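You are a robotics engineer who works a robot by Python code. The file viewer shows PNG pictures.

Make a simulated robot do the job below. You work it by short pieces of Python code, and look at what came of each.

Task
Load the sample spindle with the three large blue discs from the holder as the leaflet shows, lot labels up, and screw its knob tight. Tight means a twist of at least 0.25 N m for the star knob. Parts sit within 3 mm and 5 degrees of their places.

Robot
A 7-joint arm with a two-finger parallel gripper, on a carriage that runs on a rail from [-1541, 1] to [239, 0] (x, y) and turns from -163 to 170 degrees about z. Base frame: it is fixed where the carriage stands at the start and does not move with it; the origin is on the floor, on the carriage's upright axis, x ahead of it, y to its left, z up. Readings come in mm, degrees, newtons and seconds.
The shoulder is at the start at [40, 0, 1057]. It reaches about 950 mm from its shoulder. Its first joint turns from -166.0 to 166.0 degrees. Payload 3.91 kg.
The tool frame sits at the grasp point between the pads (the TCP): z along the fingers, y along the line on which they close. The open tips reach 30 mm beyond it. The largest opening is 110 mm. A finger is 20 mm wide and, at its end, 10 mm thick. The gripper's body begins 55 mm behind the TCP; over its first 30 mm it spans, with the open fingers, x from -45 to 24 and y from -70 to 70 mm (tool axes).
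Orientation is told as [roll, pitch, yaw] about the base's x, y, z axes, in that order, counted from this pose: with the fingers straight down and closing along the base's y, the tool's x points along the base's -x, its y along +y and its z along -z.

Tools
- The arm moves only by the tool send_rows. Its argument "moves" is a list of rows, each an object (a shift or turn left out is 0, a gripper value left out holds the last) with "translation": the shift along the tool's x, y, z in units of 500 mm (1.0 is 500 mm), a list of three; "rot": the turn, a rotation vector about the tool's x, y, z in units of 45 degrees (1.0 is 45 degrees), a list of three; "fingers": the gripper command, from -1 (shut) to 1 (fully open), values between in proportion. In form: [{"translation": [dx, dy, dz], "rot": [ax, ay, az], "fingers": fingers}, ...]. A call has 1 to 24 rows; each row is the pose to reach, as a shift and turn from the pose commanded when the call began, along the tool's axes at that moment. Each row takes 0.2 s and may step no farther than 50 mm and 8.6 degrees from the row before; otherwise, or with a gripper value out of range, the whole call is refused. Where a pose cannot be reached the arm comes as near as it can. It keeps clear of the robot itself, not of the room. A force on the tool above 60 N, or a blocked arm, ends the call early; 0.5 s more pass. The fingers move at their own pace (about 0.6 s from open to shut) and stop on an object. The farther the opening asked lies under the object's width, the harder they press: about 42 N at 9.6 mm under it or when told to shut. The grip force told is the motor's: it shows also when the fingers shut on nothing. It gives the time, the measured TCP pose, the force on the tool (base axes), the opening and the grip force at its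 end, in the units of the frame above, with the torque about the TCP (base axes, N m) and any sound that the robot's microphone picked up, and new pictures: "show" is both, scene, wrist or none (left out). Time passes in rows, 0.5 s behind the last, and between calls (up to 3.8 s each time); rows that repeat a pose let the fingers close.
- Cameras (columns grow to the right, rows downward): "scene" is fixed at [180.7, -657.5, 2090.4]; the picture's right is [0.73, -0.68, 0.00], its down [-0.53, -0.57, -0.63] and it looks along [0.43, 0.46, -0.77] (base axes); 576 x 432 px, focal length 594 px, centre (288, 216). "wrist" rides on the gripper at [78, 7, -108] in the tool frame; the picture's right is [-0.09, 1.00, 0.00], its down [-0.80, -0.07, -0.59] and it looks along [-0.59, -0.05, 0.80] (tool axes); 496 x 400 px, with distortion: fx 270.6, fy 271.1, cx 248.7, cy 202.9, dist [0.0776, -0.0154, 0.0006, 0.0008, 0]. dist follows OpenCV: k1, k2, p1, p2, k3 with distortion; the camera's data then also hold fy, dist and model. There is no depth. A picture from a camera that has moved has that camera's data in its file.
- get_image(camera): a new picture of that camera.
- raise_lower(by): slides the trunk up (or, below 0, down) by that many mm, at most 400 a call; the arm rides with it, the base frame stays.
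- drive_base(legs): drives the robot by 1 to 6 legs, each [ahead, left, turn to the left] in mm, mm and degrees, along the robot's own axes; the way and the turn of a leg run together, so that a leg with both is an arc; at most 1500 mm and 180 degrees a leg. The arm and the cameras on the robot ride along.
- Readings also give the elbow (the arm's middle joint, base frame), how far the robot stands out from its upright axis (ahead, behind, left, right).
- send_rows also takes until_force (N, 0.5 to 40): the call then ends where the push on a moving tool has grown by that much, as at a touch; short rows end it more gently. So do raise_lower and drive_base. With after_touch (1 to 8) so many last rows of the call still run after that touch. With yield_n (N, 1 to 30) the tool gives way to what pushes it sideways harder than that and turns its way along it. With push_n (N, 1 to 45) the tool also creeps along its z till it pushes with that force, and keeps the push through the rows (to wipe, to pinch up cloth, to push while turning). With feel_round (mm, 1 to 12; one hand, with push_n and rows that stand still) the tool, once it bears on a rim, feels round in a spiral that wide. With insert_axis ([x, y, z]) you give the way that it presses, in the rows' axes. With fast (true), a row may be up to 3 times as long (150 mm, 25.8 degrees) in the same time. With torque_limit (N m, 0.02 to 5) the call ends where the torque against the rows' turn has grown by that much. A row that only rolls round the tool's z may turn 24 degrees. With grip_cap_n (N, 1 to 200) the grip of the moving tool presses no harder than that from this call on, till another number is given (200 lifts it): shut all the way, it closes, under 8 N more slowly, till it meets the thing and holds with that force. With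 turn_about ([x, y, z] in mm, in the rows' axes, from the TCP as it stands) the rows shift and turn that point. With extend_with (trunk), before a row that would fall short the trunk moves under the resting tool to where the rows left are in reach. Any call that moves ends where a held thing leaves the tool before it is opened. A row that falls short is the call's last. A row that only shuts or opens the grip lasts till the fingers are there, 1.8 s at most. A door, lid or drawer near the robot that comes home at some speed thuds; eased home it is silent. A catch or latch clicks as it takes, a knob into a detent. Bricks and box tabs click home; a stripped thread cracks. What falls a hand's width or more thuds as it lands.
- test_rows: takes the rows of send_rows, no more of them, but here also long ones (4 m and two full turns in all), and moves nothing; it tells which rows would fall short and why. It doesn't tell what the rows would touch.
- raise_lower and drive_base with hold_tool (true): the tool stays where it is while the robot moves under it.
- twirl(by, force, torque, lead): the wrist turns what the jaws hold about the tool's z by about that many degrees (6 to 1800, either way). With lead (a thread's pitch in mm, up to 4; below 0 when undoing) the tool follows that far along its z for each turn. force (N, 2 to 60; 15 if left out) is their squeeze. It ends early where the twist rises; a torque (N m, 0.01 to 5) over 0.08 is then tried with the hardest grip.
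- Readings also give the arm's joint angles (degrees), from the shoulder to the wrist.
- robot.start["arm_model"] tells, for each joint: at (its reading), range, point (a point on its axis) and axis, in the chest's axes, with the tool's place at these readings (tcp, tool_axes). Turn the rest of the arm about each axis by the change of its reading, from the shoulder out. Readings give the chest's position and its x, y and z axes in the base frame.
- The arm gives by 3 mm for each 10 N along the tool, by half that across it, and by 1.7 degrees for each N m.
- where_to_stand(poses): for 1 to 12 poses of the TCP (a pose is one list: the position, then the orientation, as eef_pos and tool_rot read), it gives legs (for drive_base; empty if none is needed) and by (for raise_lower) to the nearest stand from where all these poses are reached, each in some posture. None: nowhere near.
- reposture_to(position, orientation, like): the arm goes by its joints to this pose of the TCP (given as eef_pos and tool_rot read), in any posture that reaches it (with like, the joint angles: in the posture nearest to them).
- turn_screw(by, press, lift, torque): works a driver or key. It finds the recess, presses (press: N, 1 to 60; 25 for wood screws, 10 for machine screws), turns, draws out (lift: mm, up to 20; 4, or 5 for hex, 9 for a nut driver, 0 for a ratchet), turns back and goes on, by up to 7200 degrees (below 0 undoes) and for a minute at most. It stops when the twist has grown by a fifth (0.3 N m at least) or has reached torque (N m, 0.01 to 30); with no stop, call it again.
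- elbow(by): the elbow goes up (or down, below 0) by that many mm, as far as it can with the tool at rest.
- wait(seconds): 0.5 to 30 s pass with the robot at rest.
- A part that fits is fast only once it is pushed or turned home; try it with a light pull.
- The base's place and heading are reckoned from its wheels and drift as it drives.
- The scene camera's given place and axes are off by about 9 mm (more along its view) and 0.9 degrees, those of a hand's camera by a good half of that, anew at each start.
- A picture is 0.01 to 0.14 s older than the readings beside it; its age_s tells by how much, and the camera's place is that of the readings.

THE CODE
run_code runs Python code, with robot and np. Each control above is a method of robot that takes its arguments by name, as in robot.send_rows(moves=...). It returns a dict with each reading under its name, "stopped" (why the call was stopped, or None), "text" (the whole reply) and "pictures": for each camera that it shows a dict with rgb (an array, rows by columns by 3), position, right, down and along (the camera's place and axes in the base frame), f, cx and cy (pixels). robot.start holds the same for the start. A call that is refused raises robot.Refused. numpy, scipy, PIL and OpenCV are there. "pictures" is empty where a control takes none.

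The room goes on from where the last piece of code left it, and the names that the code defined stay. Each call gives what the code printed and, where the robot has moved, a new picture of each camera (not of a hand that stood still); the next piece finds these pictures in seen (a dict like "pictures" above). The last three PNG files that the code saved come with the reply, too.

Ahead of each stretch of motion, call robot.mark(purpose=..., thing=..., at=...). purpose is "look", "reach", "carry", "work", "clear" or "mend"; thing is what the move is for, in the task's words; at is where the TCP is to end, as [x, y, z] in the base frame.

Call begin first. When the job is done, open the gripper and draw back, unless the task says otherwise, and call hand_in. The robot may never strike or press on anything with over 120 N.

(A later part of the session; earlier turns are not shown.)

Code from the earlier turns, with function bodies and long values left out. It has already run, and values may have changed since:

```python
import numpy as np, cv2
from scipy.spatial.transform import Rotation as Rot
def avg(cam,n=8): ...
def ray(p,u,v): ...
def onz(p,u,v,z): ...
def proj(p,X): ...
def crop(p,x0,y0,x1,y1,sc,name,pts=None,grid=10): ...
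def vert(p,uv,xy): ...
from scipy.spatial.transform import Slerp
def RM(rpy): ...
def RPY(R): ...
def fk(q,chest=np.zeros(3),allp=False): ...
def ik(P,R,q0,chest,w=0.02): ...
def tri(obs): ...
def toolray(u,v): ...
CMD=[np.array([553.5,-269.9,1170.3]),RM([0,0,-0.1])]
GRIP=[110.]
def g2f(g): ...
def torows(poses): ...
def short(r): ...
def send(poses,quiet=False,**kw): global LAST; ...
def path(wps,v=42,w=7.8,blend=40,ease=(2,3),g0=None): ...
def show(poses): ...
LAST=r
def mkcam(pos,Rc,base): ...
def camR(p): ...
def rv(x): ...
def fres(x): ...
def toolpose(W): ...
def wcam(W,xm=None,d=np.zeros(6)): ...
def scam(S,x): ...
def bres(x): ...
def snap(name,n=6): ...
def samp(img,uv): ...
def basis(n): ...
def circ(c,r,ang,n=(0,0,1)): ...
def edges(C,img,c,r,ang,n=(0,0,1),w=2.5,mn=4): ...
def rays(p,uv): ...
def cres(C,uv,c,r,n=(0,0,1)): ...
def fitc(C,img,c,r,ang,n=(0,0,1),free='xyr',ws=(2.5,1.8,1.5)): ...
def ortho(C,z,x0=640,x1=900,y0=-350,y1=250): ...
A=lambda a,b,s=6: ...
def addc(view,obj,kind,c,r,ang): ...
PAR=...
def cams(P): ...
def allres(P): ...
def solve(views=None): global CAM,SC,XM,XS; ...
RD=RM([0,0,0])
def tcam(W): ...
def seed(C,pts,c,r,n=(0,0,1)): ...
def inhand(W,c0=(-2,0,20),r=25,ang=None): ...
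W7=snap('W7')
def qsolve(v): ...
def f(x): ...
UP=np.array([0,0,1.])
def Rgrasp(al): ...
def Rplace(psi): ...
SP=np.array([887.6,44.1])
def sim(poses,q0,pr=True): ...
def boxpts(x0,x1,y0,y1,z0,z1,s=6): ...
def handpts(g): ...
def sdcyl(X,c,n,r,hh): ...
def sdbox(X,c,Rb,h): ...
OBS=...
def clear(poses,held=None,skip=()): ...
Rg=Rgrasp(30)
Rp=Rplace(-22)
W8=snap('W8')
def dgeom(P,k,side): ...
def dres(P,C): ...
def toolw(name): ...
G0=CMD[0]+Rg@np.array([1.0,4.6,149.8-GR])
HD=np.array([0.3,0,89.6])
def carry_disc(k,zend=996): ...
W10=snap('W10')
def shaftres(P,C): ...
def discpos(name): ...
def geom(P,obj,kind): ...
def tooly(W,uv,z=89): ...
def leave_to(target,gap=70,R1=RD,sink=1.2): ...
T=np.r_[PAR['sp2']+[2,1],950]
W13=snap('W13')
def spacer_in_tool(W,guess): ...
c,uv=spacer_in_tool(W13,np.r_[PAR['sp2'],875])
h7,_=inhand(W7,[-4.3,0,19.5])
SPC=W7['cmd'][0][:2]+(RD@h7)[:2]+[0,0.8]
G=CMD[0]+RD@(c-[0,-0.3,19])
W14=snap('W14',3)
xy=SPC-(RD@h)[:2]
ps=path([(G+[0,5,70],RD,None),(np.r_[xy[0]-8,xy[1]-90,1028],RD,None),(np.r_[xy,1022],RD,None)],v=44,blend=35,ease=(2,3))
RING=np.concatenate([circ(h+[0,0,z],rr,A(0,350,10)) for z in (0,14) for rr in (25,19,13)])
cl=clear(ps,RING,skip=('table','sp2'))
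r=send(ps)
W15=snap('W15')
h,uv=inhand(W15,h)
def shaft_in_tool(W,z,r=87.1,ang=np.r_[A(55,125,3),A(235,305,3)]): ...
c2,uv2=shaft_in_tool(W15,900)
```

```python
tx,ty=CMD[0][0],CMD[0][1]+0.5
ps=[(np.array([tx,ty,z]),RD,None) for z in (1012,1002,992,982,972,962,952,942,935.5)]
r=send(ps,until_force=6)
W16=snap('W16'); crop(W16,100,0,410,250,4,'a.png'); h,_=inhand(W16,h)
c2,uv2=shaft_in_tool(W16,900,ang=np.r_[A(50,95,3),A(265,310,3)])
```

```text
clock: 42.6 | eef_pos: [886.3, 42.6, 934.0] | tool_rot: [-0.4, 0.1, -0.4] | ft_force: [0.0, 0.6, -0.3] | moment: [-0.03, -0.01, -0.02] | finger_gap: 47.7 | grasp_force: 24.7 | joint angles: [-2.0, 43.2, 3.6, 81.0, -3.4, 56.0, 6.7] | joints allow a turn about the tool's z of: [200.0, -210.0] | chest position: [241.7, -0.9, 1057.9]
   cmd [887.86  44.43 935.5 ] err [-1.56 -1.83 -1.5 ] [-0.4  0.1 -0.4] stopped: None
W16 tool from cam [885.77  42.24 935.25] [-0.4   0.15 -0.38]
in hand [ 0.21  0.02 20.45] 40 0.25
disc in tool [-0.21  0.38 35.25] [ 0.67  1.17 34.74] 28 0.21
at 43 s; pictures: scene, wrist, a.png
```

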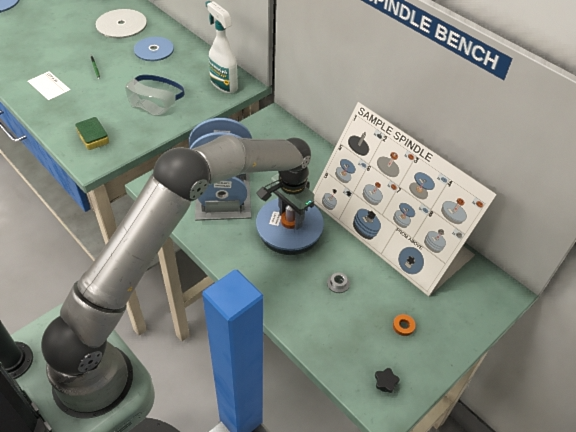

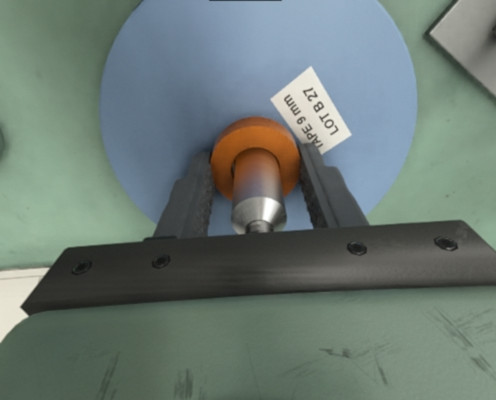

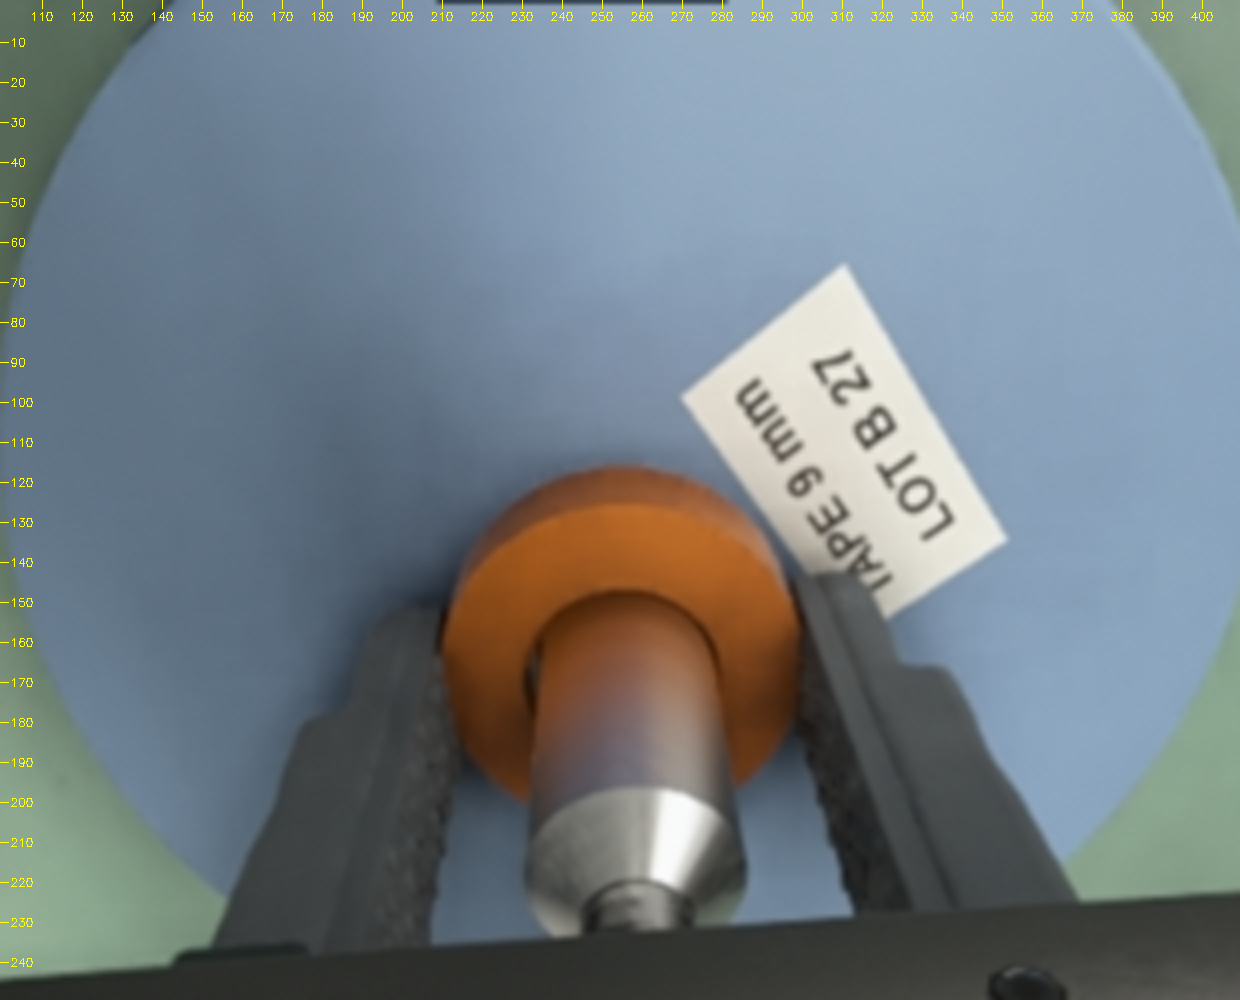

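```python
SPC=np.array([887.6,44.8])
def to_disc(k,thing,prev):
    P0=CMD[0].copy(); Gk=G0+PAR['D%d'%k][:3]-PAR['D0'][:3]; pre=Gk-Rg[:,2]*55
    robot.mark(purpose="clear",thing=prev,at=[round(P0[0]),round(P0[1]),1035])
    send([(P0,RD,62)])
    m=P0+(pre-P0)*0.6
    ps=path([(np.r_[P0[:2],1035],RD,62),((m[0],m[1],1100),Slerp([0,1],Rot.from_matrix([RD,Rg]))(.65).as_matrix(),48),(pre,Rg,36)],v=44,blend=40)
    c=clear(ps,skip=('stack',)); assert min(v[0] for v in c.values())>5
    robot.mark(purpose="reach",thing=thing,at=Gk.round().tolist())
    send(ps); return Gk
def disc_rim(W,k):
    """sideways place and lean of disc k from its rim, in tool axes"""
    P,R=toolpose(W); c=R.T@(PAR['D%d'%k][:3]-P); TC=tcam(W); im=W['rgb'].astype(float); out=[]
    for v in (15,40,70,100,125):
        row=im[v]; b=row[:,2]-row[:,0]; u0=int(proj(TC,c-[0,0,60])[0,0]+(v-110)*0.085)
        g=np.linalg.norm(np.gradient(row,axis=0),axis=1); es=[]
        for a_,b_ in ((u0-16,u0-1),(u0+1,u0+16)):
            j=a_+g[a_:b_].argmax(); es.append((g[j-1:j+2]*np.arange(j-1,j+2)).sum()/g[j-1:j+2].sum())
        X=[]
        for u in es:
            d=ray(TC,u,v); o=TC['position']-c; dd=d[[0,2]]; oo=o[[0,2]]; A_=dd@dd; B_=oo@dd; s=(-B_-np.sqrt(B_**2-A_*(oo@oo-87.1**2)))/A_; X.append(TC['position']+s*d)
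        out.append(np.r_[(X[0]+X[1])/2,X[1][1]-X[0][1]])
    out=np.array(out); print('model',c,'\n',out); return c,out
OBS.pop('sp2')
Gk=to_disc(1,"second large blue disc","second orange spacer")
W17=snap('W17'); disc_rim(W8,0); c,o=disc_rim(W17,1)
crop(W17,0,0,496,260,3,'a.png',grid=20,pts=np.concatenate([proj(wcam(W17),circ(dgeom(PAR,k,s)[0],PAR['rd'][0],A(0,180,3),dgeom(PAR,k,s)[2])) for k in (1,2) for s in (-1,1)]))
crop(W17['S'],170,100,340,265,7,'b.png')
```

```text
clock: 43.2 | eef_pos: [886.0, 42.1, 933.8] | tool_rot: [-0.4, 0.0, -0.4] | ft_force: [-0.4, -0.1, 0.1] | mean force: [0.02, 0.15, -0.25] | moment: [0.02, -0.02, 0.01] | finger_gap: 62.1 | grasp_force: 0.1 | joint angles: [-2.0, 43.1, 3.6, 81.1, -3.4, 56.0, 6.7] | joints allow a turn about the tool's z of: [200.0, -210.0] | chest position: [241.7, -0.9, 1057.9]
   cmd [887.86  44.43 935.5 ] err [-1.86 -2.33 -1.7 ] [-0.4  0.  -0.4] stopped: None
clearances {('hand', 'table'): (48.6, 0), ('hand', 'shaft'): (16.7, 2), ('hand', 'd1'): (21.3, 9), ('hand', 'd2'): (37.5, 12)}
clock: 46.1 | eef_pos: [813.2, 342.4, 1072.4] | tool_rot: [-0.4, -30.1, -37.7] | ft_force: [-0.1, -0.7, 0.3] | moment: [-0.04, 0.0, -0.02] | finger_gap: 35.9 | grasp_force: 0.1 | joint angles: [-49.1, 37.1, -11.5, 73.6, -24.8, 65.7, 87.4] | joints allow a turn about the tool's z of: [130.0, -280.0] | chest position: [241.7, -0.7, 1057.9]
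   cmd [ 812.34  343.29 1077.7 ] err [ 0.86 -0.89 -5.3 ] [-0.34  0.13 -0.4 ] stopped: None
W17 tool from cam [ 814.    343.41 1074.83] [ -0.49 -30.   -37.71]
model [  1.32   4.69 148.46] 
 [[65.93  4.24 90.06  7.82]
 [54.58  3.89 79.55  8.05]
 [40.28  4.37 70.56  8.01]
 [24.66  4.01 64.55  7.56]
 [ 9.8   4.19 61.78  9.09]]
model [  0.25  -0.09 141.01] 
 [[66.53  0.21 84.5   8.7 ]
 [55.53  0.01 73.7   8.27]
 [41.79  0.24 64.45  7.77]
 [26.84  0.11 58.07  7.86]
 [12.76  0.1  54.81  9.28]]
at 46 s; pictures: scene, wrist, a.png, b.png
```

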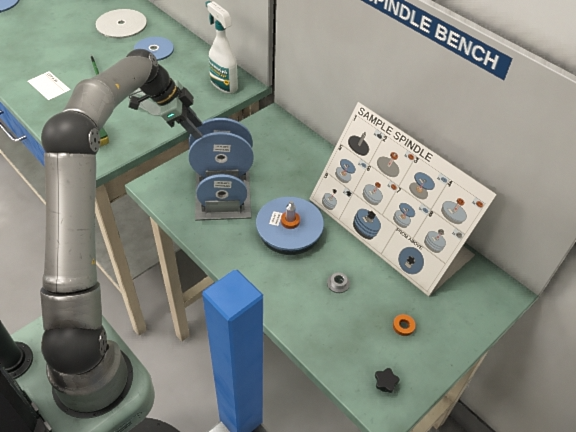

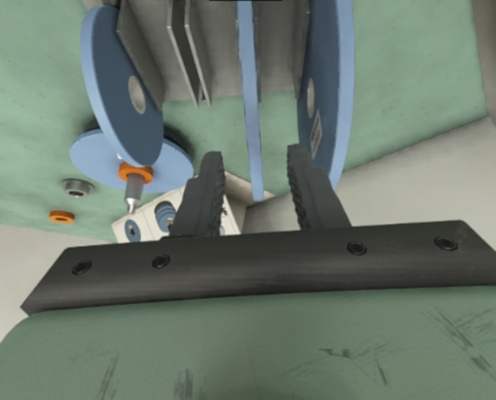

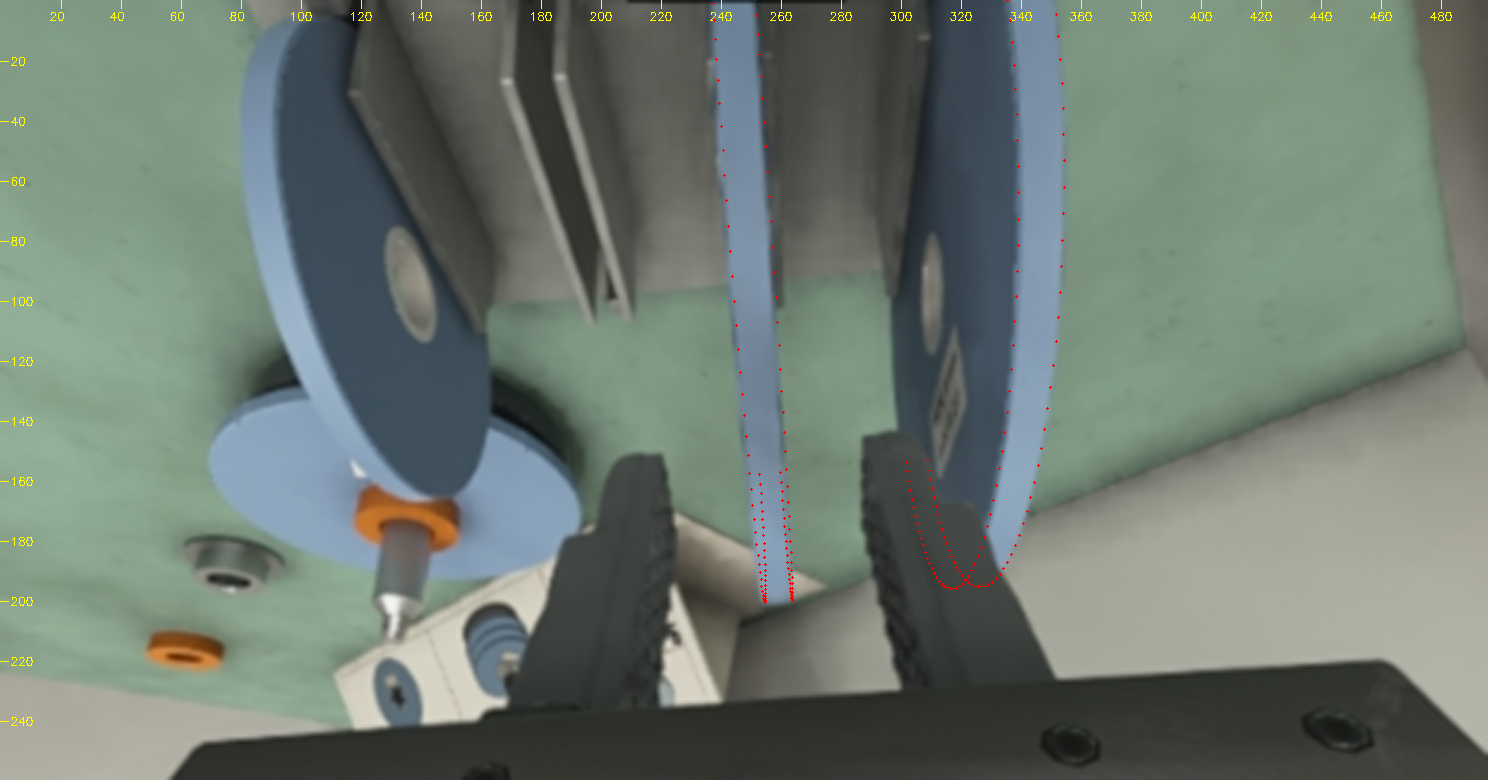

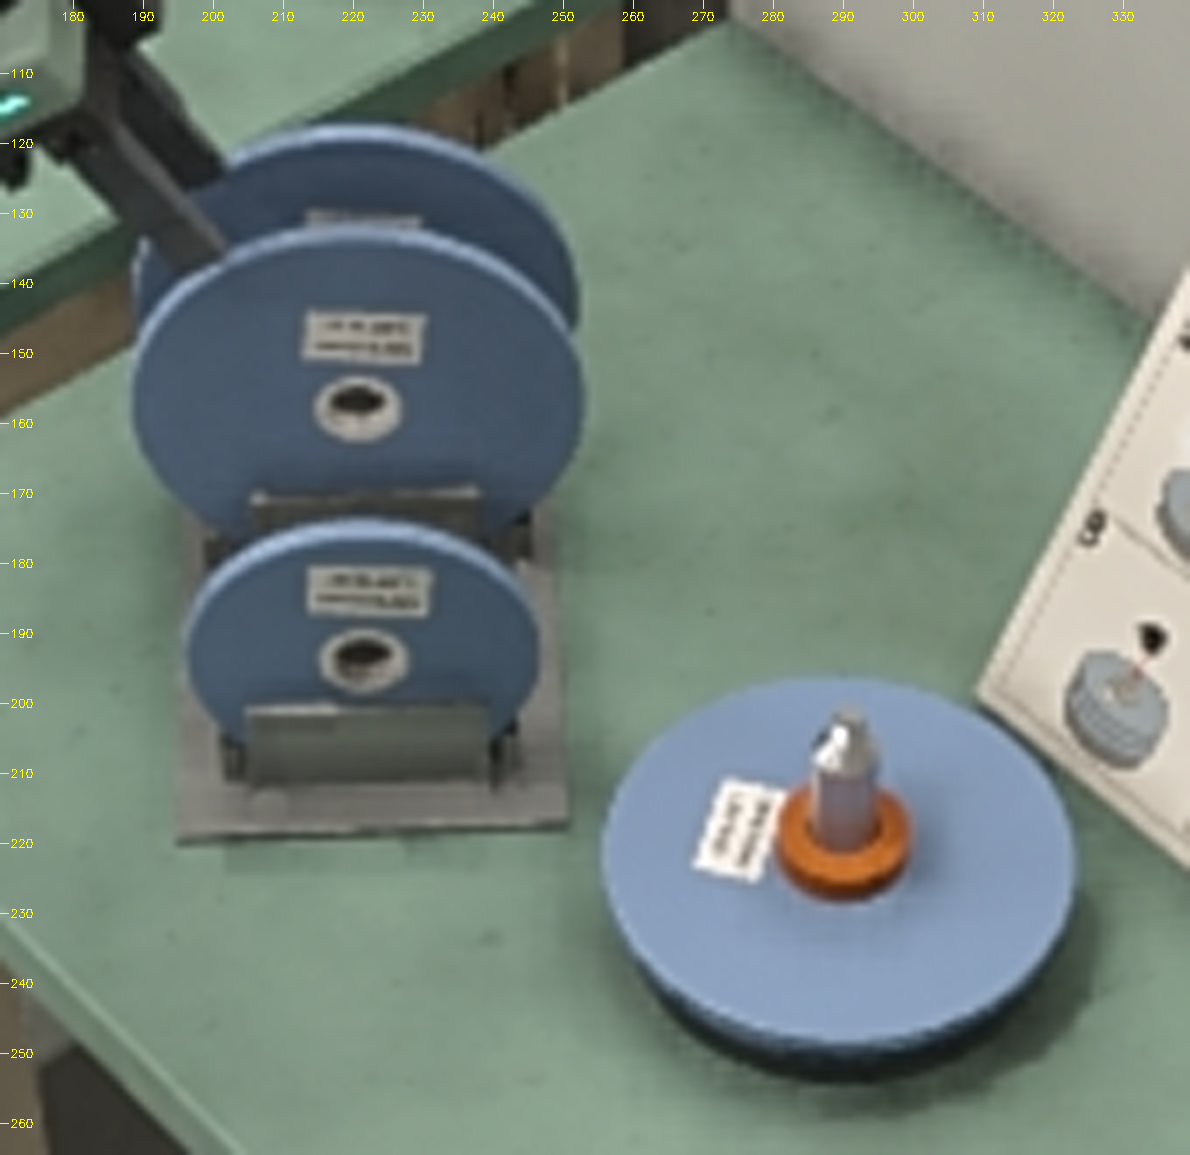

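```python
SPD=np.array([806.04,79.64])+(Rp@[0.3,0,90.1])[:2]; print(SPD)
def carry_disc(k,zend=996,ztop=1105):
    sl=Slerp([0,1],Rot.from_matrix([CMD[1],Rp])); c0=CMD[0]+CMD[1]@HD; c1=np.r_[SPD,zend]
    def wp(c,s): R=sl(s).as_matrix(); return (np.array(c)-R@HD,R,None)
    l=lambda f,z:np.r_[(c0+(c1-c0)*f)[:2],z]
    return path([wp(c0+UP*85,0),wp(l(0.06,ztop-15),0.15),wp(l(0.52,ztop),0.6),wp(l(0.98,1038),0.95),wp(c1,1)],v=40,w=8,blend=30,ease=(3,3))
def grab_disc(shift):
    G=CMD[0]+Rg@np.array(shift)
    ps=path([(G-Rg[:,2]*25,Rg,30),(G,Rg,26)],v=22,blend=12,ease=(1,2))+[(G,Rg,0)]
    r=send(ps); assert 7<r['finger_gap']<10 and not r['stopped'] and np.linalg.norm(r['ft_force'])<5; return G
HD=np.array([0.3,0,92.9])
DISC=np.concatenate([circ(HD+[0,y,0],rr,A(0,357,3),(0,1,0)) for y in (-4.3,4.3) for rr in (87,75,60,45,30,15)])
G1=grab_disc([0,0.3,49]); W18=snap('W18',3)
OBS.pop('d1')
ps=carry_disc(1,ztop=1098); c=clear(ps,DISC,skip=('holder','table'))
assert min(v[0] for v in c.values())>12 and len(ps)<=24
robot.mark(purpose="carry",thing="second large blue disc",at=(np.r_[SPD,942]-Rp@HD).round().tolist())
r=send(ps)
W19=snap('W19'); crop(W19,100,0,496,260,3,'a.png',grid=20); c,c2,uv=discpos('W19'); crop(W19['S'],200,130,340,265,8,'b.png',pts=uv)
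```

```text
[889.47  45.61]
clock: 47.7 | eef_pos: [832.7, 328.1, 1033.6] | tool_rot: [-0.4, -30.1, -37.7] | ft_force: [0.6, 0.6, 0.2] | moment: [0.0, 0.0, -0.02] | finger_gap: 8.8 | grasp_force: 42.0 | joint angles: [-47.4, 39.9, -12.0, 75.5, -25.1, 60.4, 87.9] | joints allow a turn about the tool's z of: [130.0, -280.0] | chest position: [241.7, -0.9, 1057.9]
   cmd [ 831.96  328.61 1035.26] err [ 0.74 -0.51 -1.66] [-0.34  0.13 -0.4 ] stopped: None
W18 tool from cam [ 832.33  328.42 1033.45] [ -0.48 -30.15 -37.84]
clearances {('hand', 'd2'): (35.8, 0), ('held', 'd2'): (47.8, 2), ('held', 'small'): (22.1, 8), ('hand', 'small'): (17.7, 15), ('held', 'shaft'): (15.7, 19), ('hand', 'shaft'): (50.7, 19)}
clock: 52.2 | eef_pos: [802.5, 78.0, 996.0] | tool_rot: [-90.0, 0.2, 67.8] | ft_force: [-0.4, -0.8, -0.6] | moment: [0.06, 0.17, 0.02] | finger_gap: 8.7 | grasp_force: 41.7 | joint angles: [-53.1, 41.5, -30.9, 131.8, -127.8, 67.7, 93.6] | joints allow a turn about the tool's z of: [90.0, -340.0] | chest position: [241.7, -1.0, 1057.9]
   cmd [803.44  80.69 996.  ] err [-0.94 -2.69  0.  ] [-0.19  0.08 -0.2 ] stopped: None
W19 tool from cam [802.12  79.56 996.75] [-90.01   0.27  67.72]
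tool [802.12  79.56 996.75] disc by hand [887.97  44.05 996.76] normal tilt [0.1  0.25]
scene rim [ 886.02   39.76 1001.06] 86.83951921368607 72 0.1995380920397889
scene hub [ 886.89   40.03 1001.06] 16.706847924640332 0.12008216668748928 spindle [885.89  42.37]
at 52 s; pictures: scene, wrist, a.png, b.png
```

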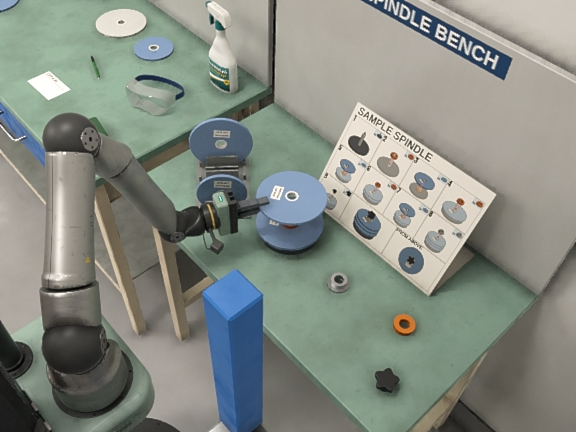

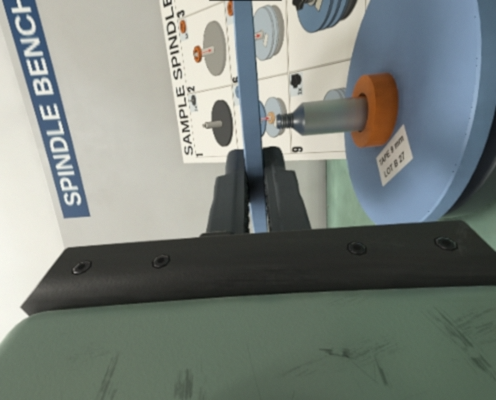

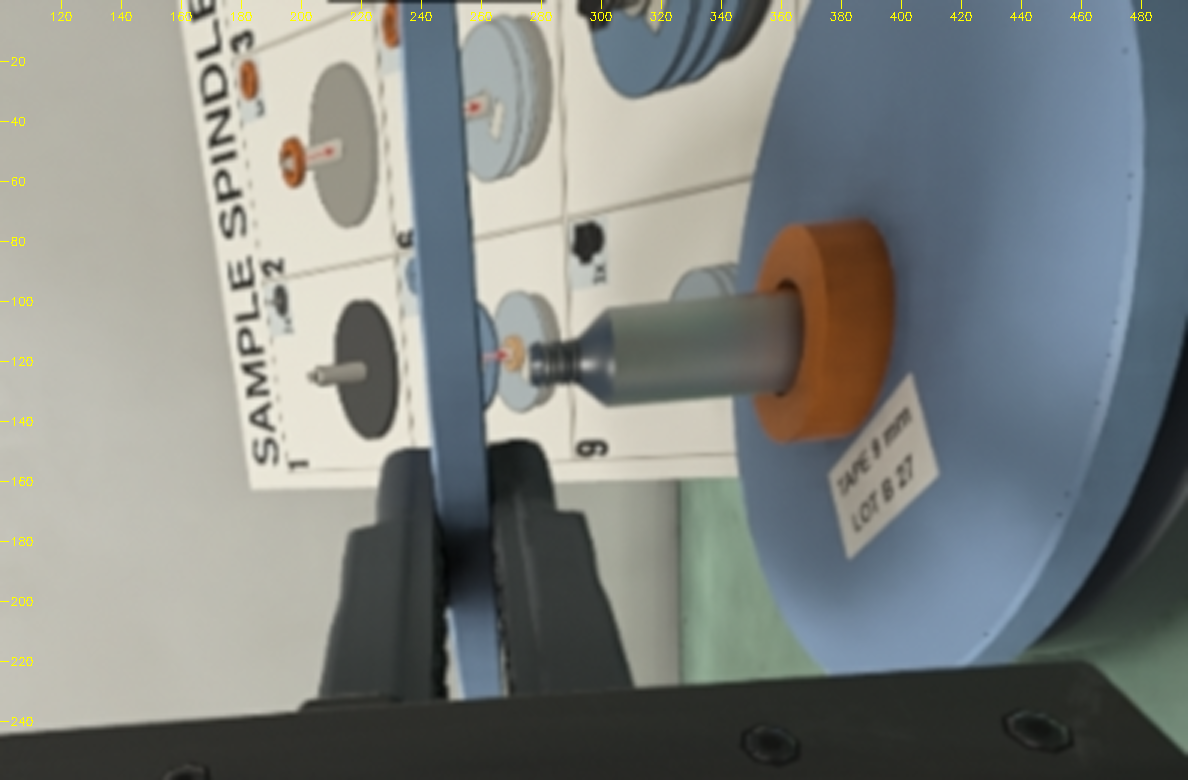

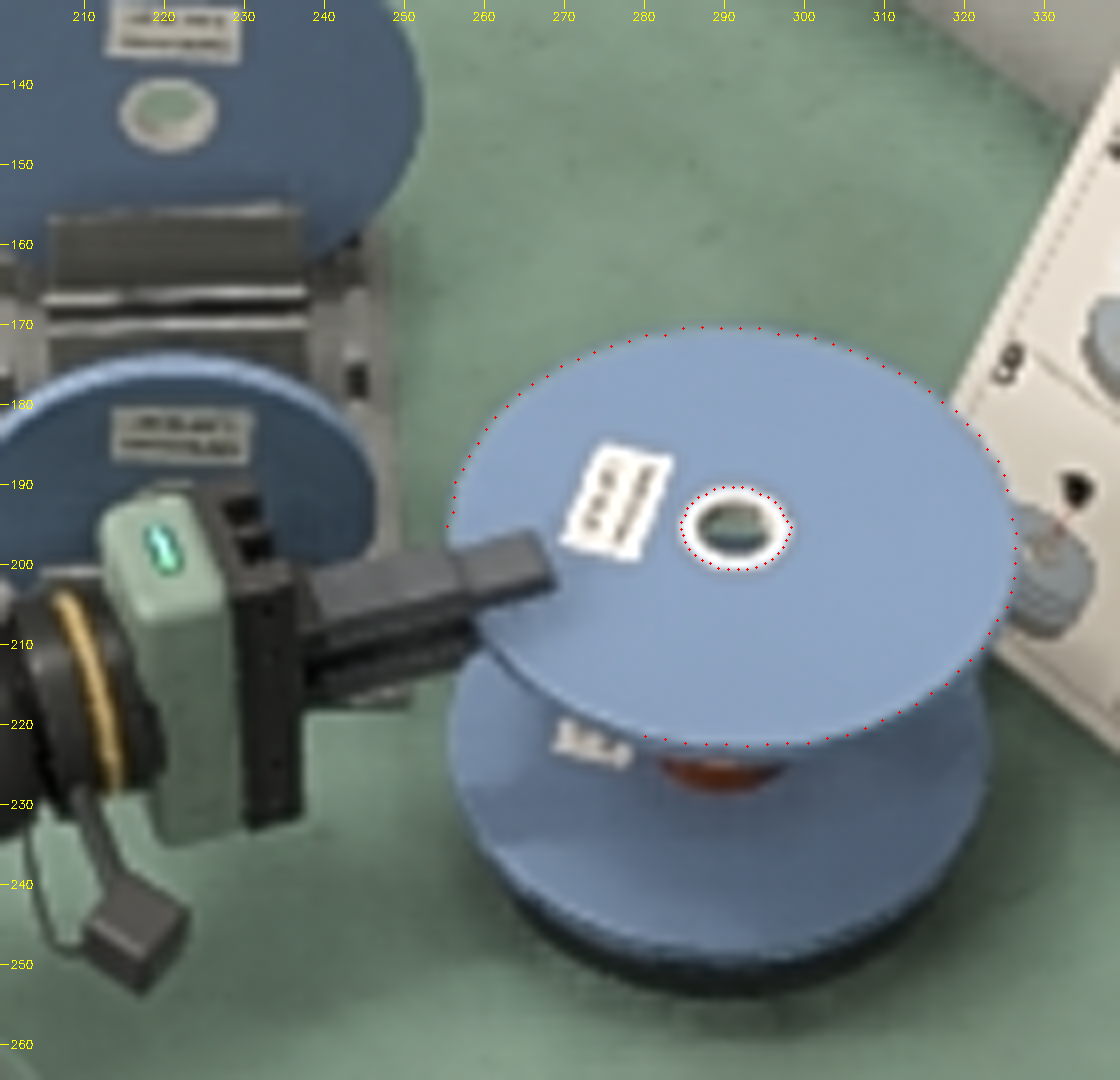

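```python
print(tooly(W19,(276.5,121),92),tooly(W10,(273.7,126.8),89))
tx,ty=CMD[0][0]-1.2,CMD[0][1]+0.8
ps=[(np.array([tx,ty,z]),Rp,None) for z in (990,982,974,966,958,950,942.5)]
r=send(ps,until_force=6)
W20=snap('W20'); crop(W20,100,0,496,260,4,'a.png',grid=10)
c,c2,uv=discpos('W20')
```

```text
[ 0.37 17.89 92.  ] [-2.75 15.45 89.  ]
clock: 54.7 | eef_pos: [800.3, 79.4, 940.0] | tool_rot: [-90.1, 0.1, 67.8] | ft_force: [3.8, -0.8, -0.9] | moment: [0.05, 0.08, 0.06] | finger_gap: 8.7 | grasp_force: 42.2 | joint angles: [-50.9, 50.4, -27.4, 129.7, -126.3, 71.4, 99.4] | joints allow a turn about the tool's z of: [130.0, -350.0] | chest position: [242.0, -0.9, 1057.9]
   cmd [802.24  81.49 942.5 ] err [-1.94 -2.09 -2.5 ] [-0.13 -0.06 -0.2 ] stopped: None
W20 tool from cam [800.74  80.22 942.39] [-90.22   0.31  67.83]
tool [800.74  80.22 942.39] disc by hand [886.66  44.89 942.75] normal tilt [-0.09  0.37]
scene rim [884.36  40.58 947.05] 87.09464343982648 65 0.19246547939350583
scene hub [885.43  40.99 947.05] 16.719542328355708 0.15384540761871557 spindle [885.89  42.37]
at 55 s; pictures: scene, wrist, a.png
```

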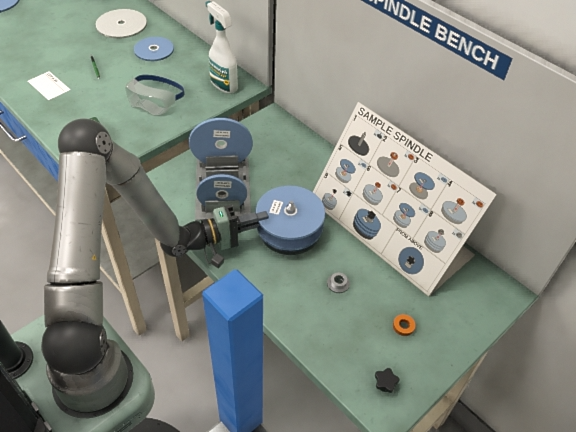

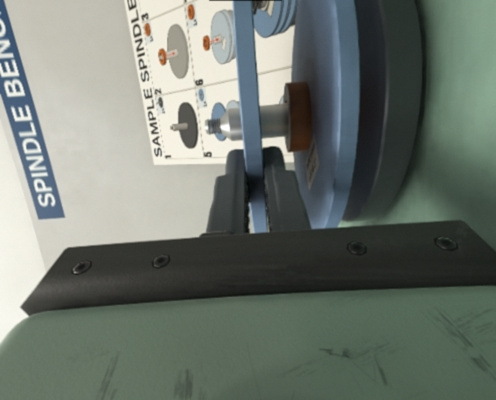

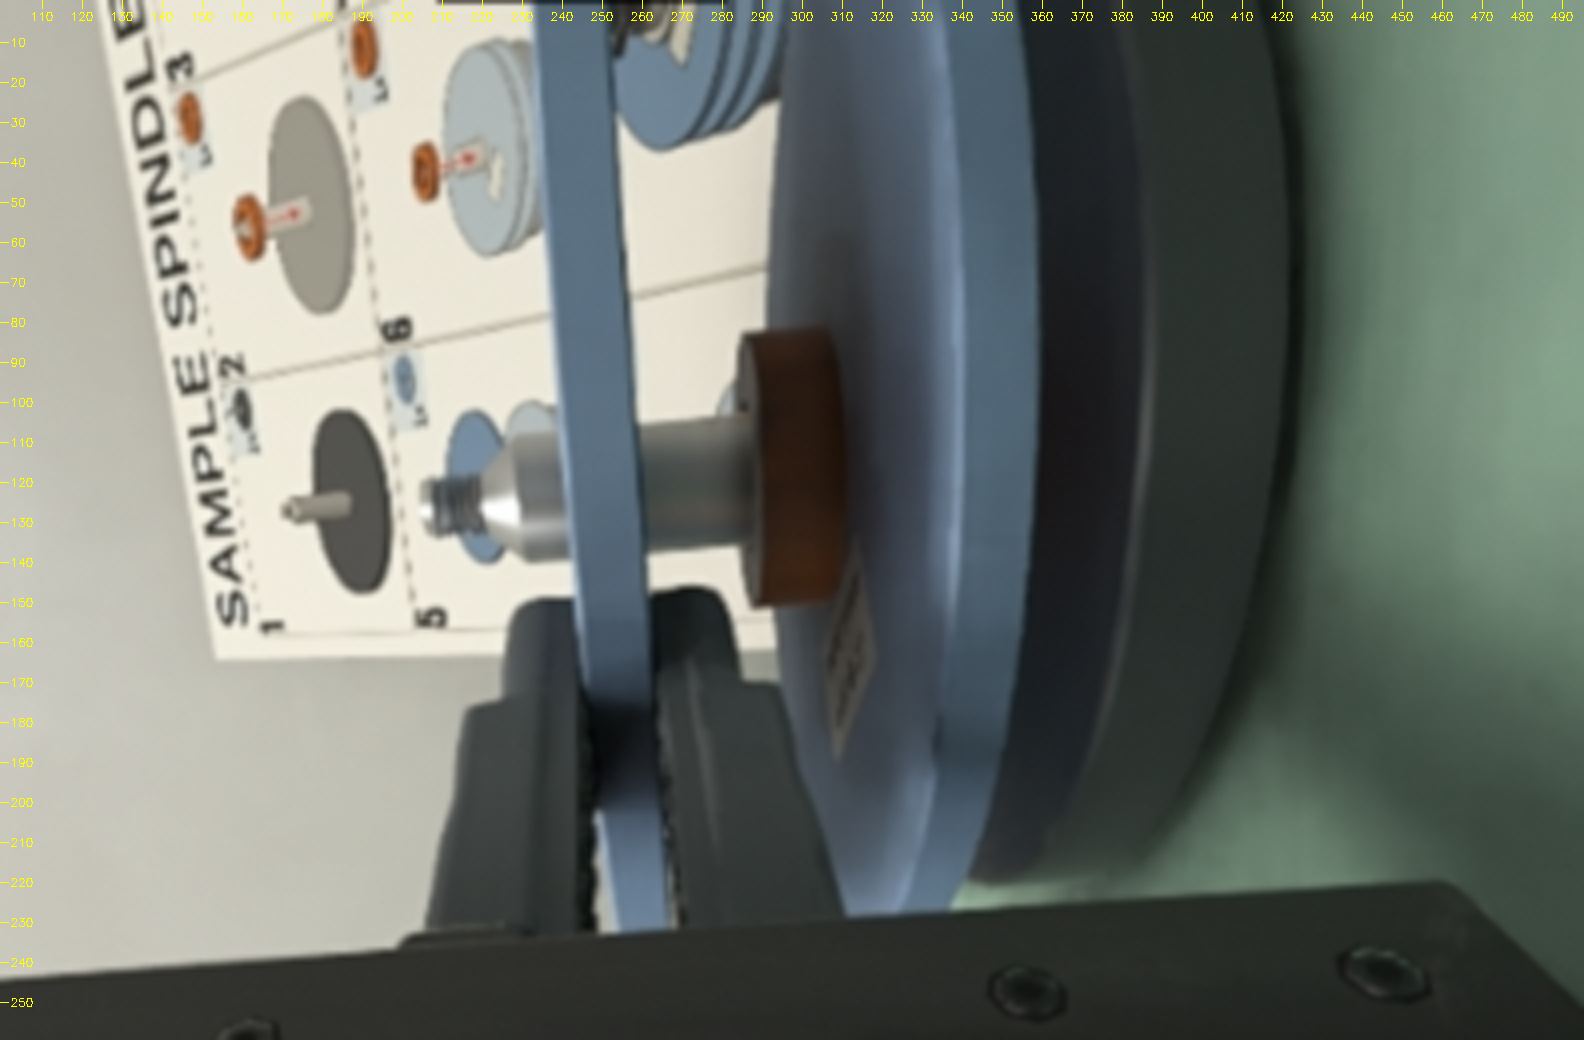

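```python
ys=tooly(W20,(286.8,117),93); g=2*ys[1]+3.5; print(ys,g); assert 52<g<62
P0=CMD[0].copy()
r=send([(P0,Rp,x) for x in (25,42,g)])
W21=snap('W21'); crop(W21,180,60,420,240,6,'a.png',grid=10); crop(W21['S'],200,150,340,275,8,'b.png')
```

```text
[ 2.29 25.77 93.  ] 55.04264996525982
clock: 56.1 | eef_pos: [799.1, 79.4, 941.2] | tool_rot: [-89.9, 0.1, 67.8] | ft_force: [-0.2, -0.8, 0.1] | mean force: [0.84, -0.44, -1.16] | moment: [0.02, 0.01, 0.0] | finger_gap: 55.0 | grasp_force: 0.1 | joint angles: [-50.9, 50.1, -27.4, 129.9, -126.4, 71.1, 99.3] | joints allow a turn about the tool's z of: [130.0, -350.0] | chest position: [241.7, -0.9, 1057.9]
   cmd [802.24  81.49 942.5 ] err [-3.14 -2.09 -1.3 ] [-0.06  0.13 -0.2 ] stopped: None
W21 tool from cam [800.15  80.06 941.69] [-89.96   0.17  67.86]
at 56 s; pictures: scene, wrist, a.png, b.png
```

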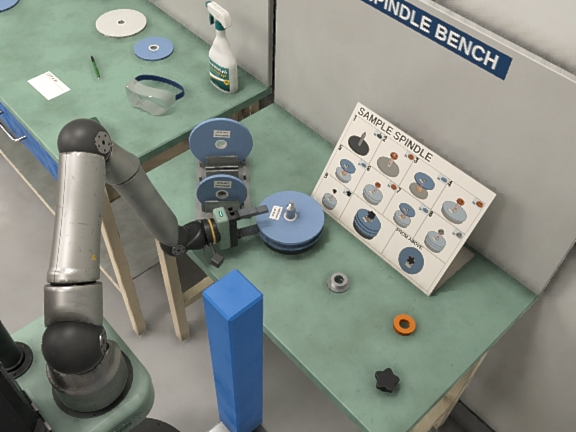

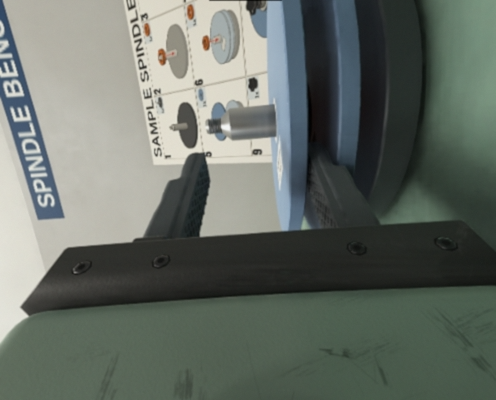

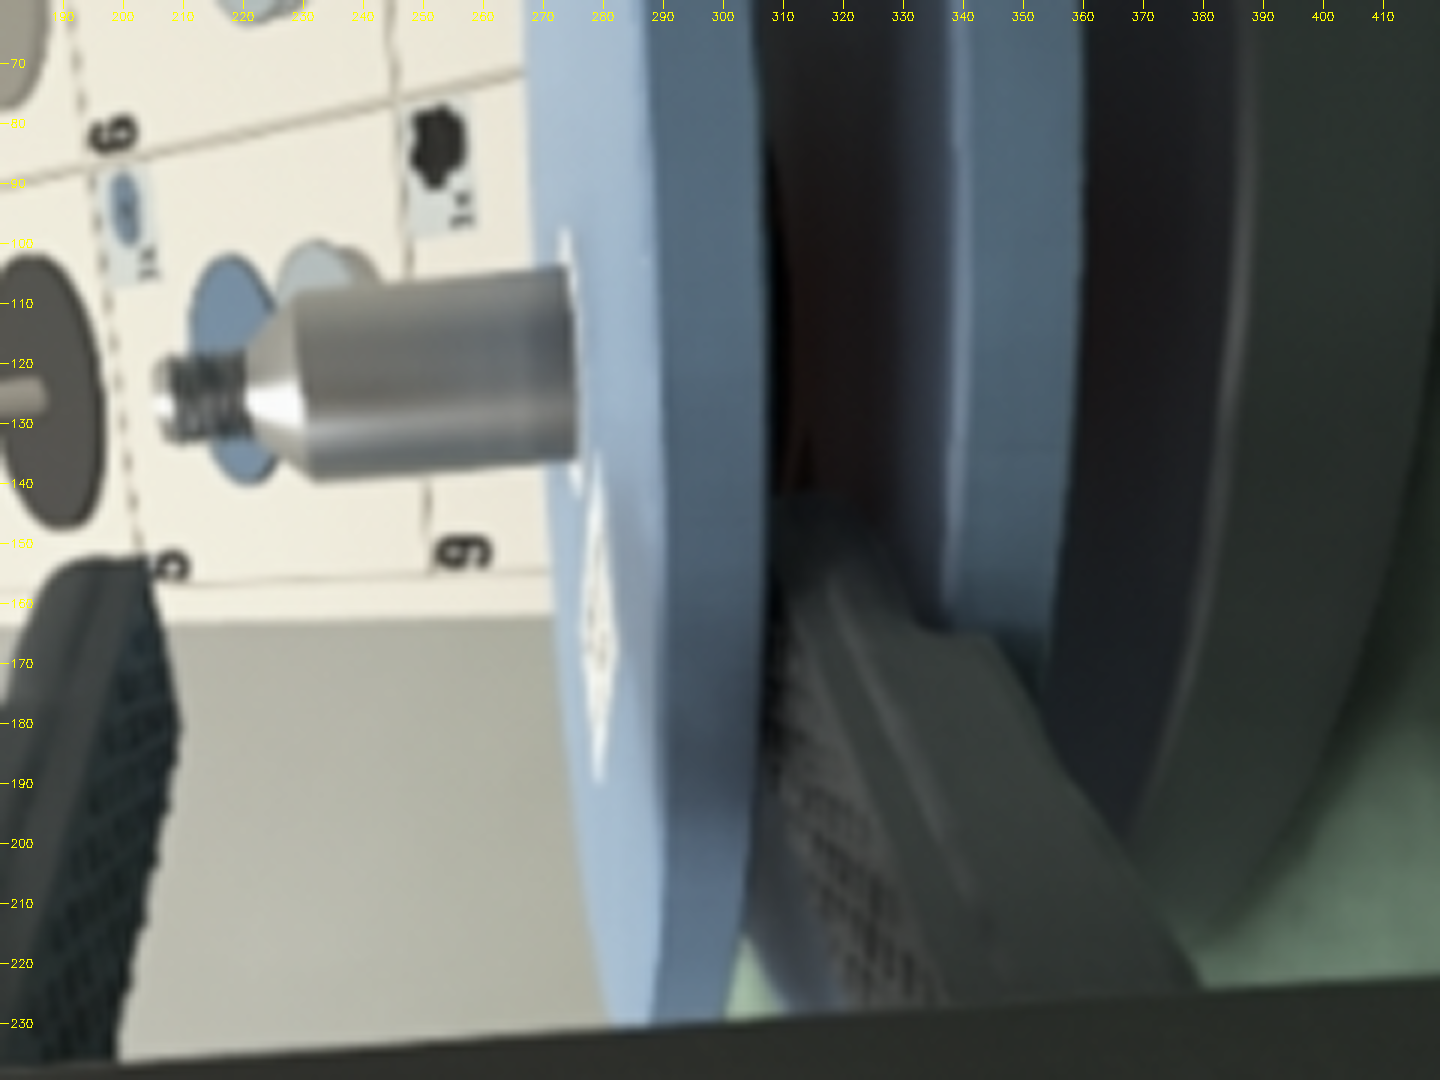

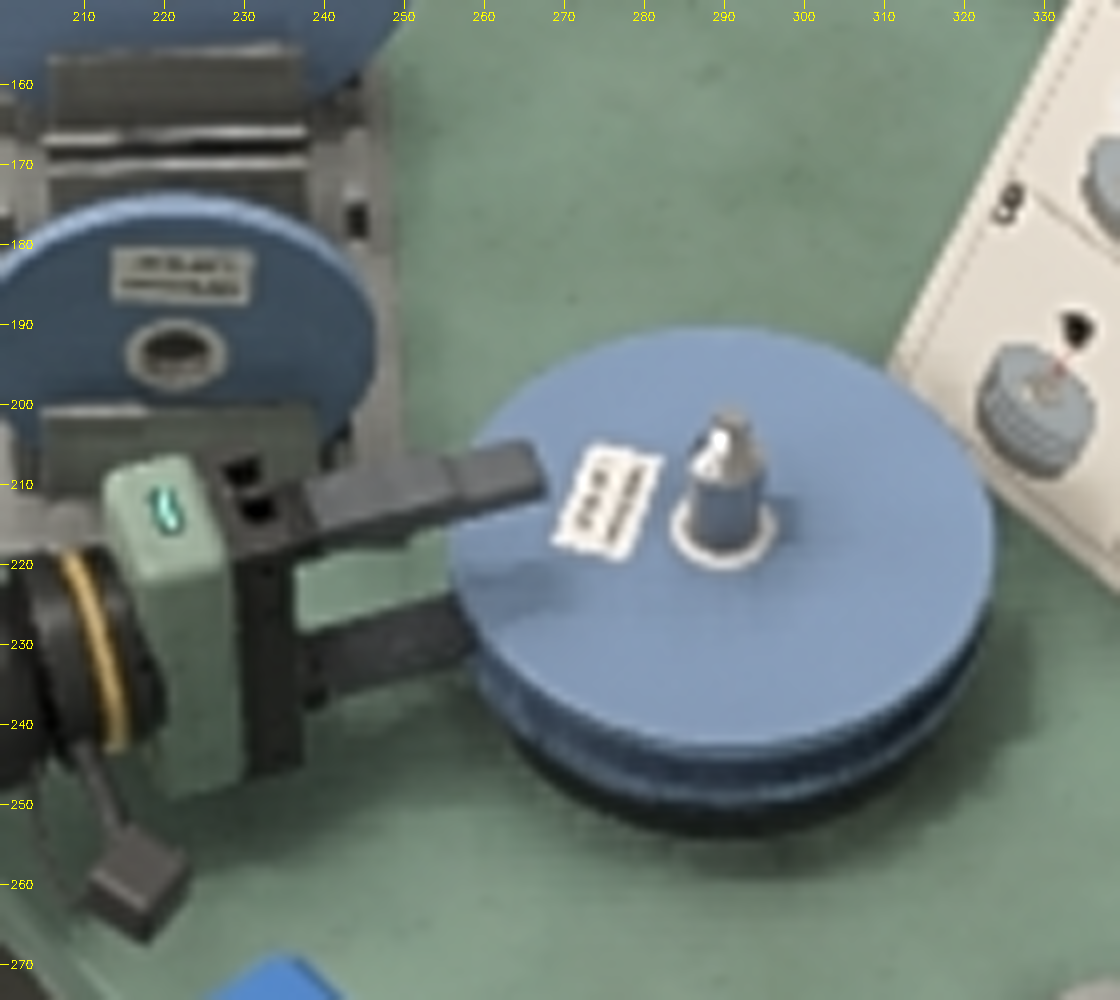

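```python
OBS['stack']=lambda X:sdcyl(X,np.r_[PAR['base'],892],UP,87.3,31.5)
T=np.r_[PAR['sp3']+[2.5,3],950]; print(T)
ps=leave_to(T,sink=0.3); c=clear(ps,skip=('stack',)); print([round(OBS['stack'](handpts(g)@R.T+P).min()) for P,R,g in ps]); q=sim(ps,LAST['joint angles'],False); print(q[-1],np.abs(np.diff(q,axis=0)).max(0))
tx=robot.test_rows(moves=torows(ps))['text']; print(tx); assert tx=='every row is in reach' and min(v[0] for v in c.values())>8
robot.mark(purpose="reach",thing="third orange spacer",at=[round(T[0]),round(T[1]),892])
r=send(ps)
W22=snap('W22'); c,uv=spacer_in_tool(W22,np.r_[PAR['sp3'],875]); crop(W22,0,0,496,260,3,'a.png',grid=20,pts=uv)
```

```text
[ 896.51 -341.21  950.  ]
clearances {('hand', 'table'): (10.9, 0), ('hand', 'shaft'): (54.8, 0), ('hand', 'small'): (52.6, 0), ('hand', 'holder'): (44.1, 0), ('hand', 'sp3'): (45.5, 19)}
[-14, 8, 26, 28, 36, 43, 41, 41, 45, 52, 63, 77, 92, 114, 140, 171, 205, 230, 238, 241]
[ 29.6   59.45   1.62  46.64  -1.45  73.92 -28.38] [11.65  8.05  6.89 13.84 18.7   9.67 19.27]
every row is in reach
clock: 60.6 | eef_pos: [893.9, -345.1, 950.3] | tool_rot: [-0.4, 0.1, -0.3] | ft_force: [-0.2, 0.4, 0.8] | moment: [0.0, 0.0, 0.0] | finger_gap: 70.2 | grasp_force: 0.0 | joint angles: [28.2, 59.2, -2.4, 47.3, 1.8, 73.5, -29.8] | joints allow a turn about the tool's z of: [220.0, -150.0] | chest position: [241.6, -0.9, 1057.7]
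   cmd [ 896.51 -341.21  950.  ] err [-2.61 -3.89  0.3 ] [-0.4  0.1 -0.3] stopped: None
W22 tool from cam [ 893.65 -343.84  951.93] [-0.43  0.17 -0.25]
guess [-0.58  0.21 76.93] blob [ 1.61  0.71 76.93] fit [ 0.01  0.44 76.67] 59 0.12
at 61 s; pictures: scene, wrist, a.png
```

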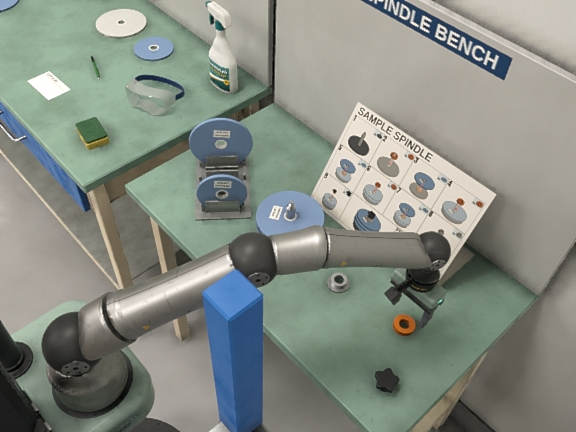

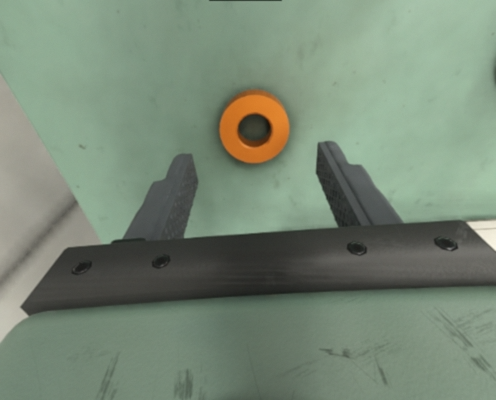

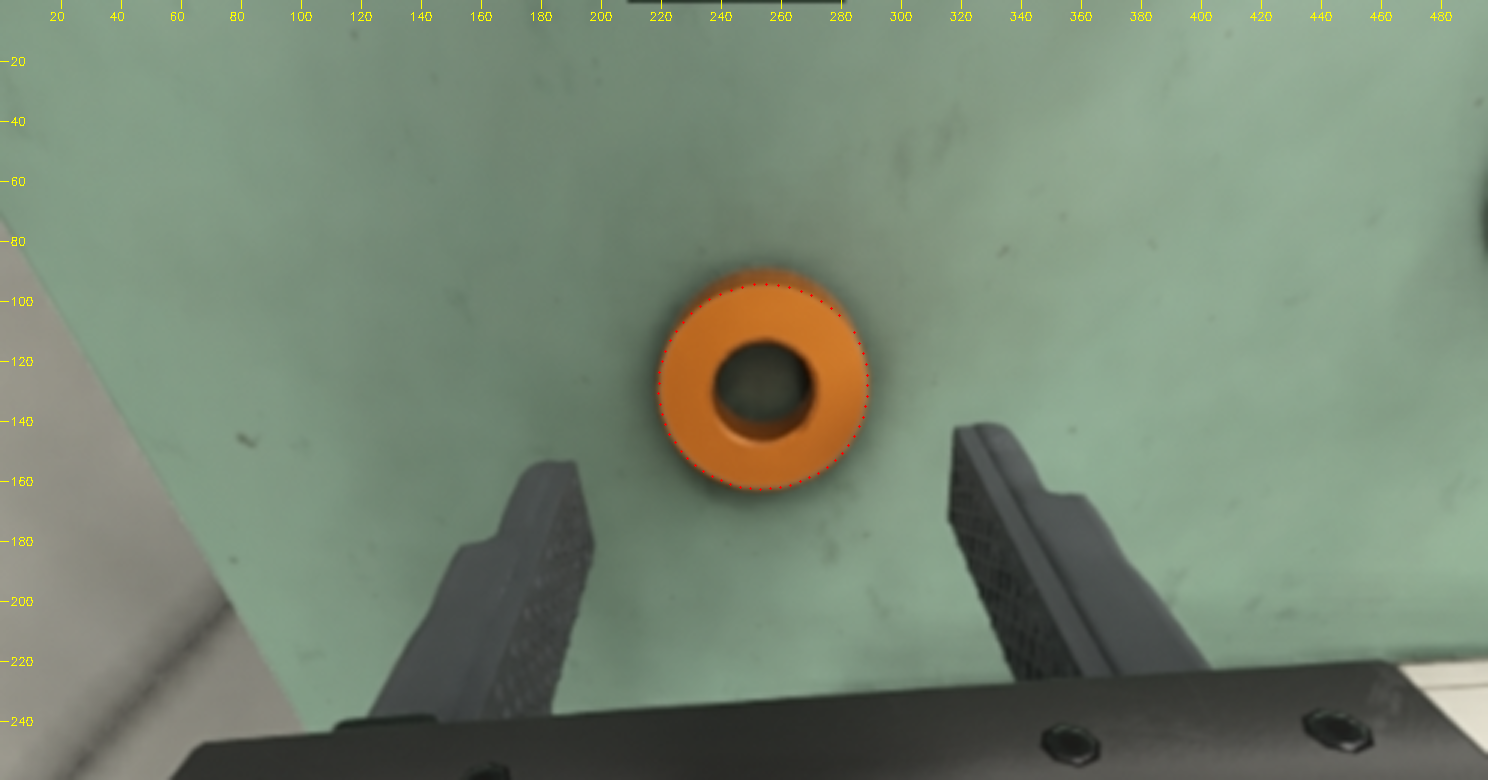

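```python
G=CMD[0]+RD@(c-[0,-0.3,18.5]); print(G)
ps=path([(G+UP*25,RD,None),(G,RD,None)],v=24,blend=10,ease=(1,2))+[(G,RD,42)]
r=send(ps); W23=snap('W23',3); h,uv=inhand(W23,[0,0,19.7])
assert 46<r['finger_gap']<51 and len(uv)>38 and not r['stopped']
xy=SPC-(RD@h)[:2]
robot.mark(purpose="carry",thing="third orange spacer",at=[round(xy[0]),round(xy[1]),958])
OBS.pop('sp3')
ps=path([(G+[-3,8,65],RD,None),(np.r_[xy[0],xy[1]-110,1028],RD,None),(np.r_[xy,1022],RD,None)],v=45,blend=35,ease=(2,3))
cl=clear(ps,RING,skip=('table',)); assert min(v[0] for v in cl.values())>8
r=send(ps); W24=snap('W24'); h,uv=inhand(W24,h)
c2,uv2=shaft_in_tool(W24,923.5,ang=np.r_[A(55,115,3),A(245,305,3)])
crop(W24,100,0,410,250,5,'a.png',pts=np.r_[uv,uv2])
```

```text
[ 896.5  -340.47  891.83]
clock: 62.6 | eef_pos: [894.3, -343.8, 890.3] | tool_rot: [-0.4, 0.1, -0.3] | ft_force: [-0.9, 0.2, -0.4] | moment: [0.02, -0.01, -0.02] | finger_gap: 48.7 | grasp_force: 27.7 | joint angles: [28.1, 62.6, -2.3, 50.0, 1.8, 67.4, -29.7] | joints allow a turn about the tool's z of: [220.0, -160.0] | chest position: [241.7, -0.9, 1057.7]
   cmd [ 896.5  -340.47  891.83] err [-2.2  -3.33 -1.53] [-0.4  0.1 -0.3] stopped: None
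W23 tool from cam [ 894.26 -342.95  893.42] [-0.35  0.17 -0.22]
in hand [ 0.53  0.06 17.96] 54 0.23
clearances {('hand', 'shaft'): (16.6, 12), ('held', 'shaft'): (11.8, 12)}
clock: 65.7 | eef_pos: [886.1, 42.5, 1019.8] | tool_rot: [-0.4, 0.1, -0.3] | ft_force: [0.8, 0.2, -0.8] | moment: [0.03, -0.01, 0.0] | finger_gap: 48.7 | grasp_force: 28.3 | joint angles: [-4.5, 37.8, -0.3, 75.9, -0.2, 66.4, 4.4] | joints allow a turn about the tool's z of: [200.0, -200.0] | chest position: [241.6, -1.0, 1057.7]
   cmd [ 888.13   44.74 1022.  ] err [-2.03 -2.24 -2.2 ] [-0.4  0.1 -0.3] stopped: None
W24 tool from cam [ 887.57   43.79 1020.41] [-0.43  0.11 -0.22]
in hand [ 0.18  0.05 18.84] 49 0.18
disc in tool [ 1.49 -0.7  96.92] [ 0.89  1.19 97.88] 36 0.27
at 66 s; pictures: scene, wrist, a.png
```

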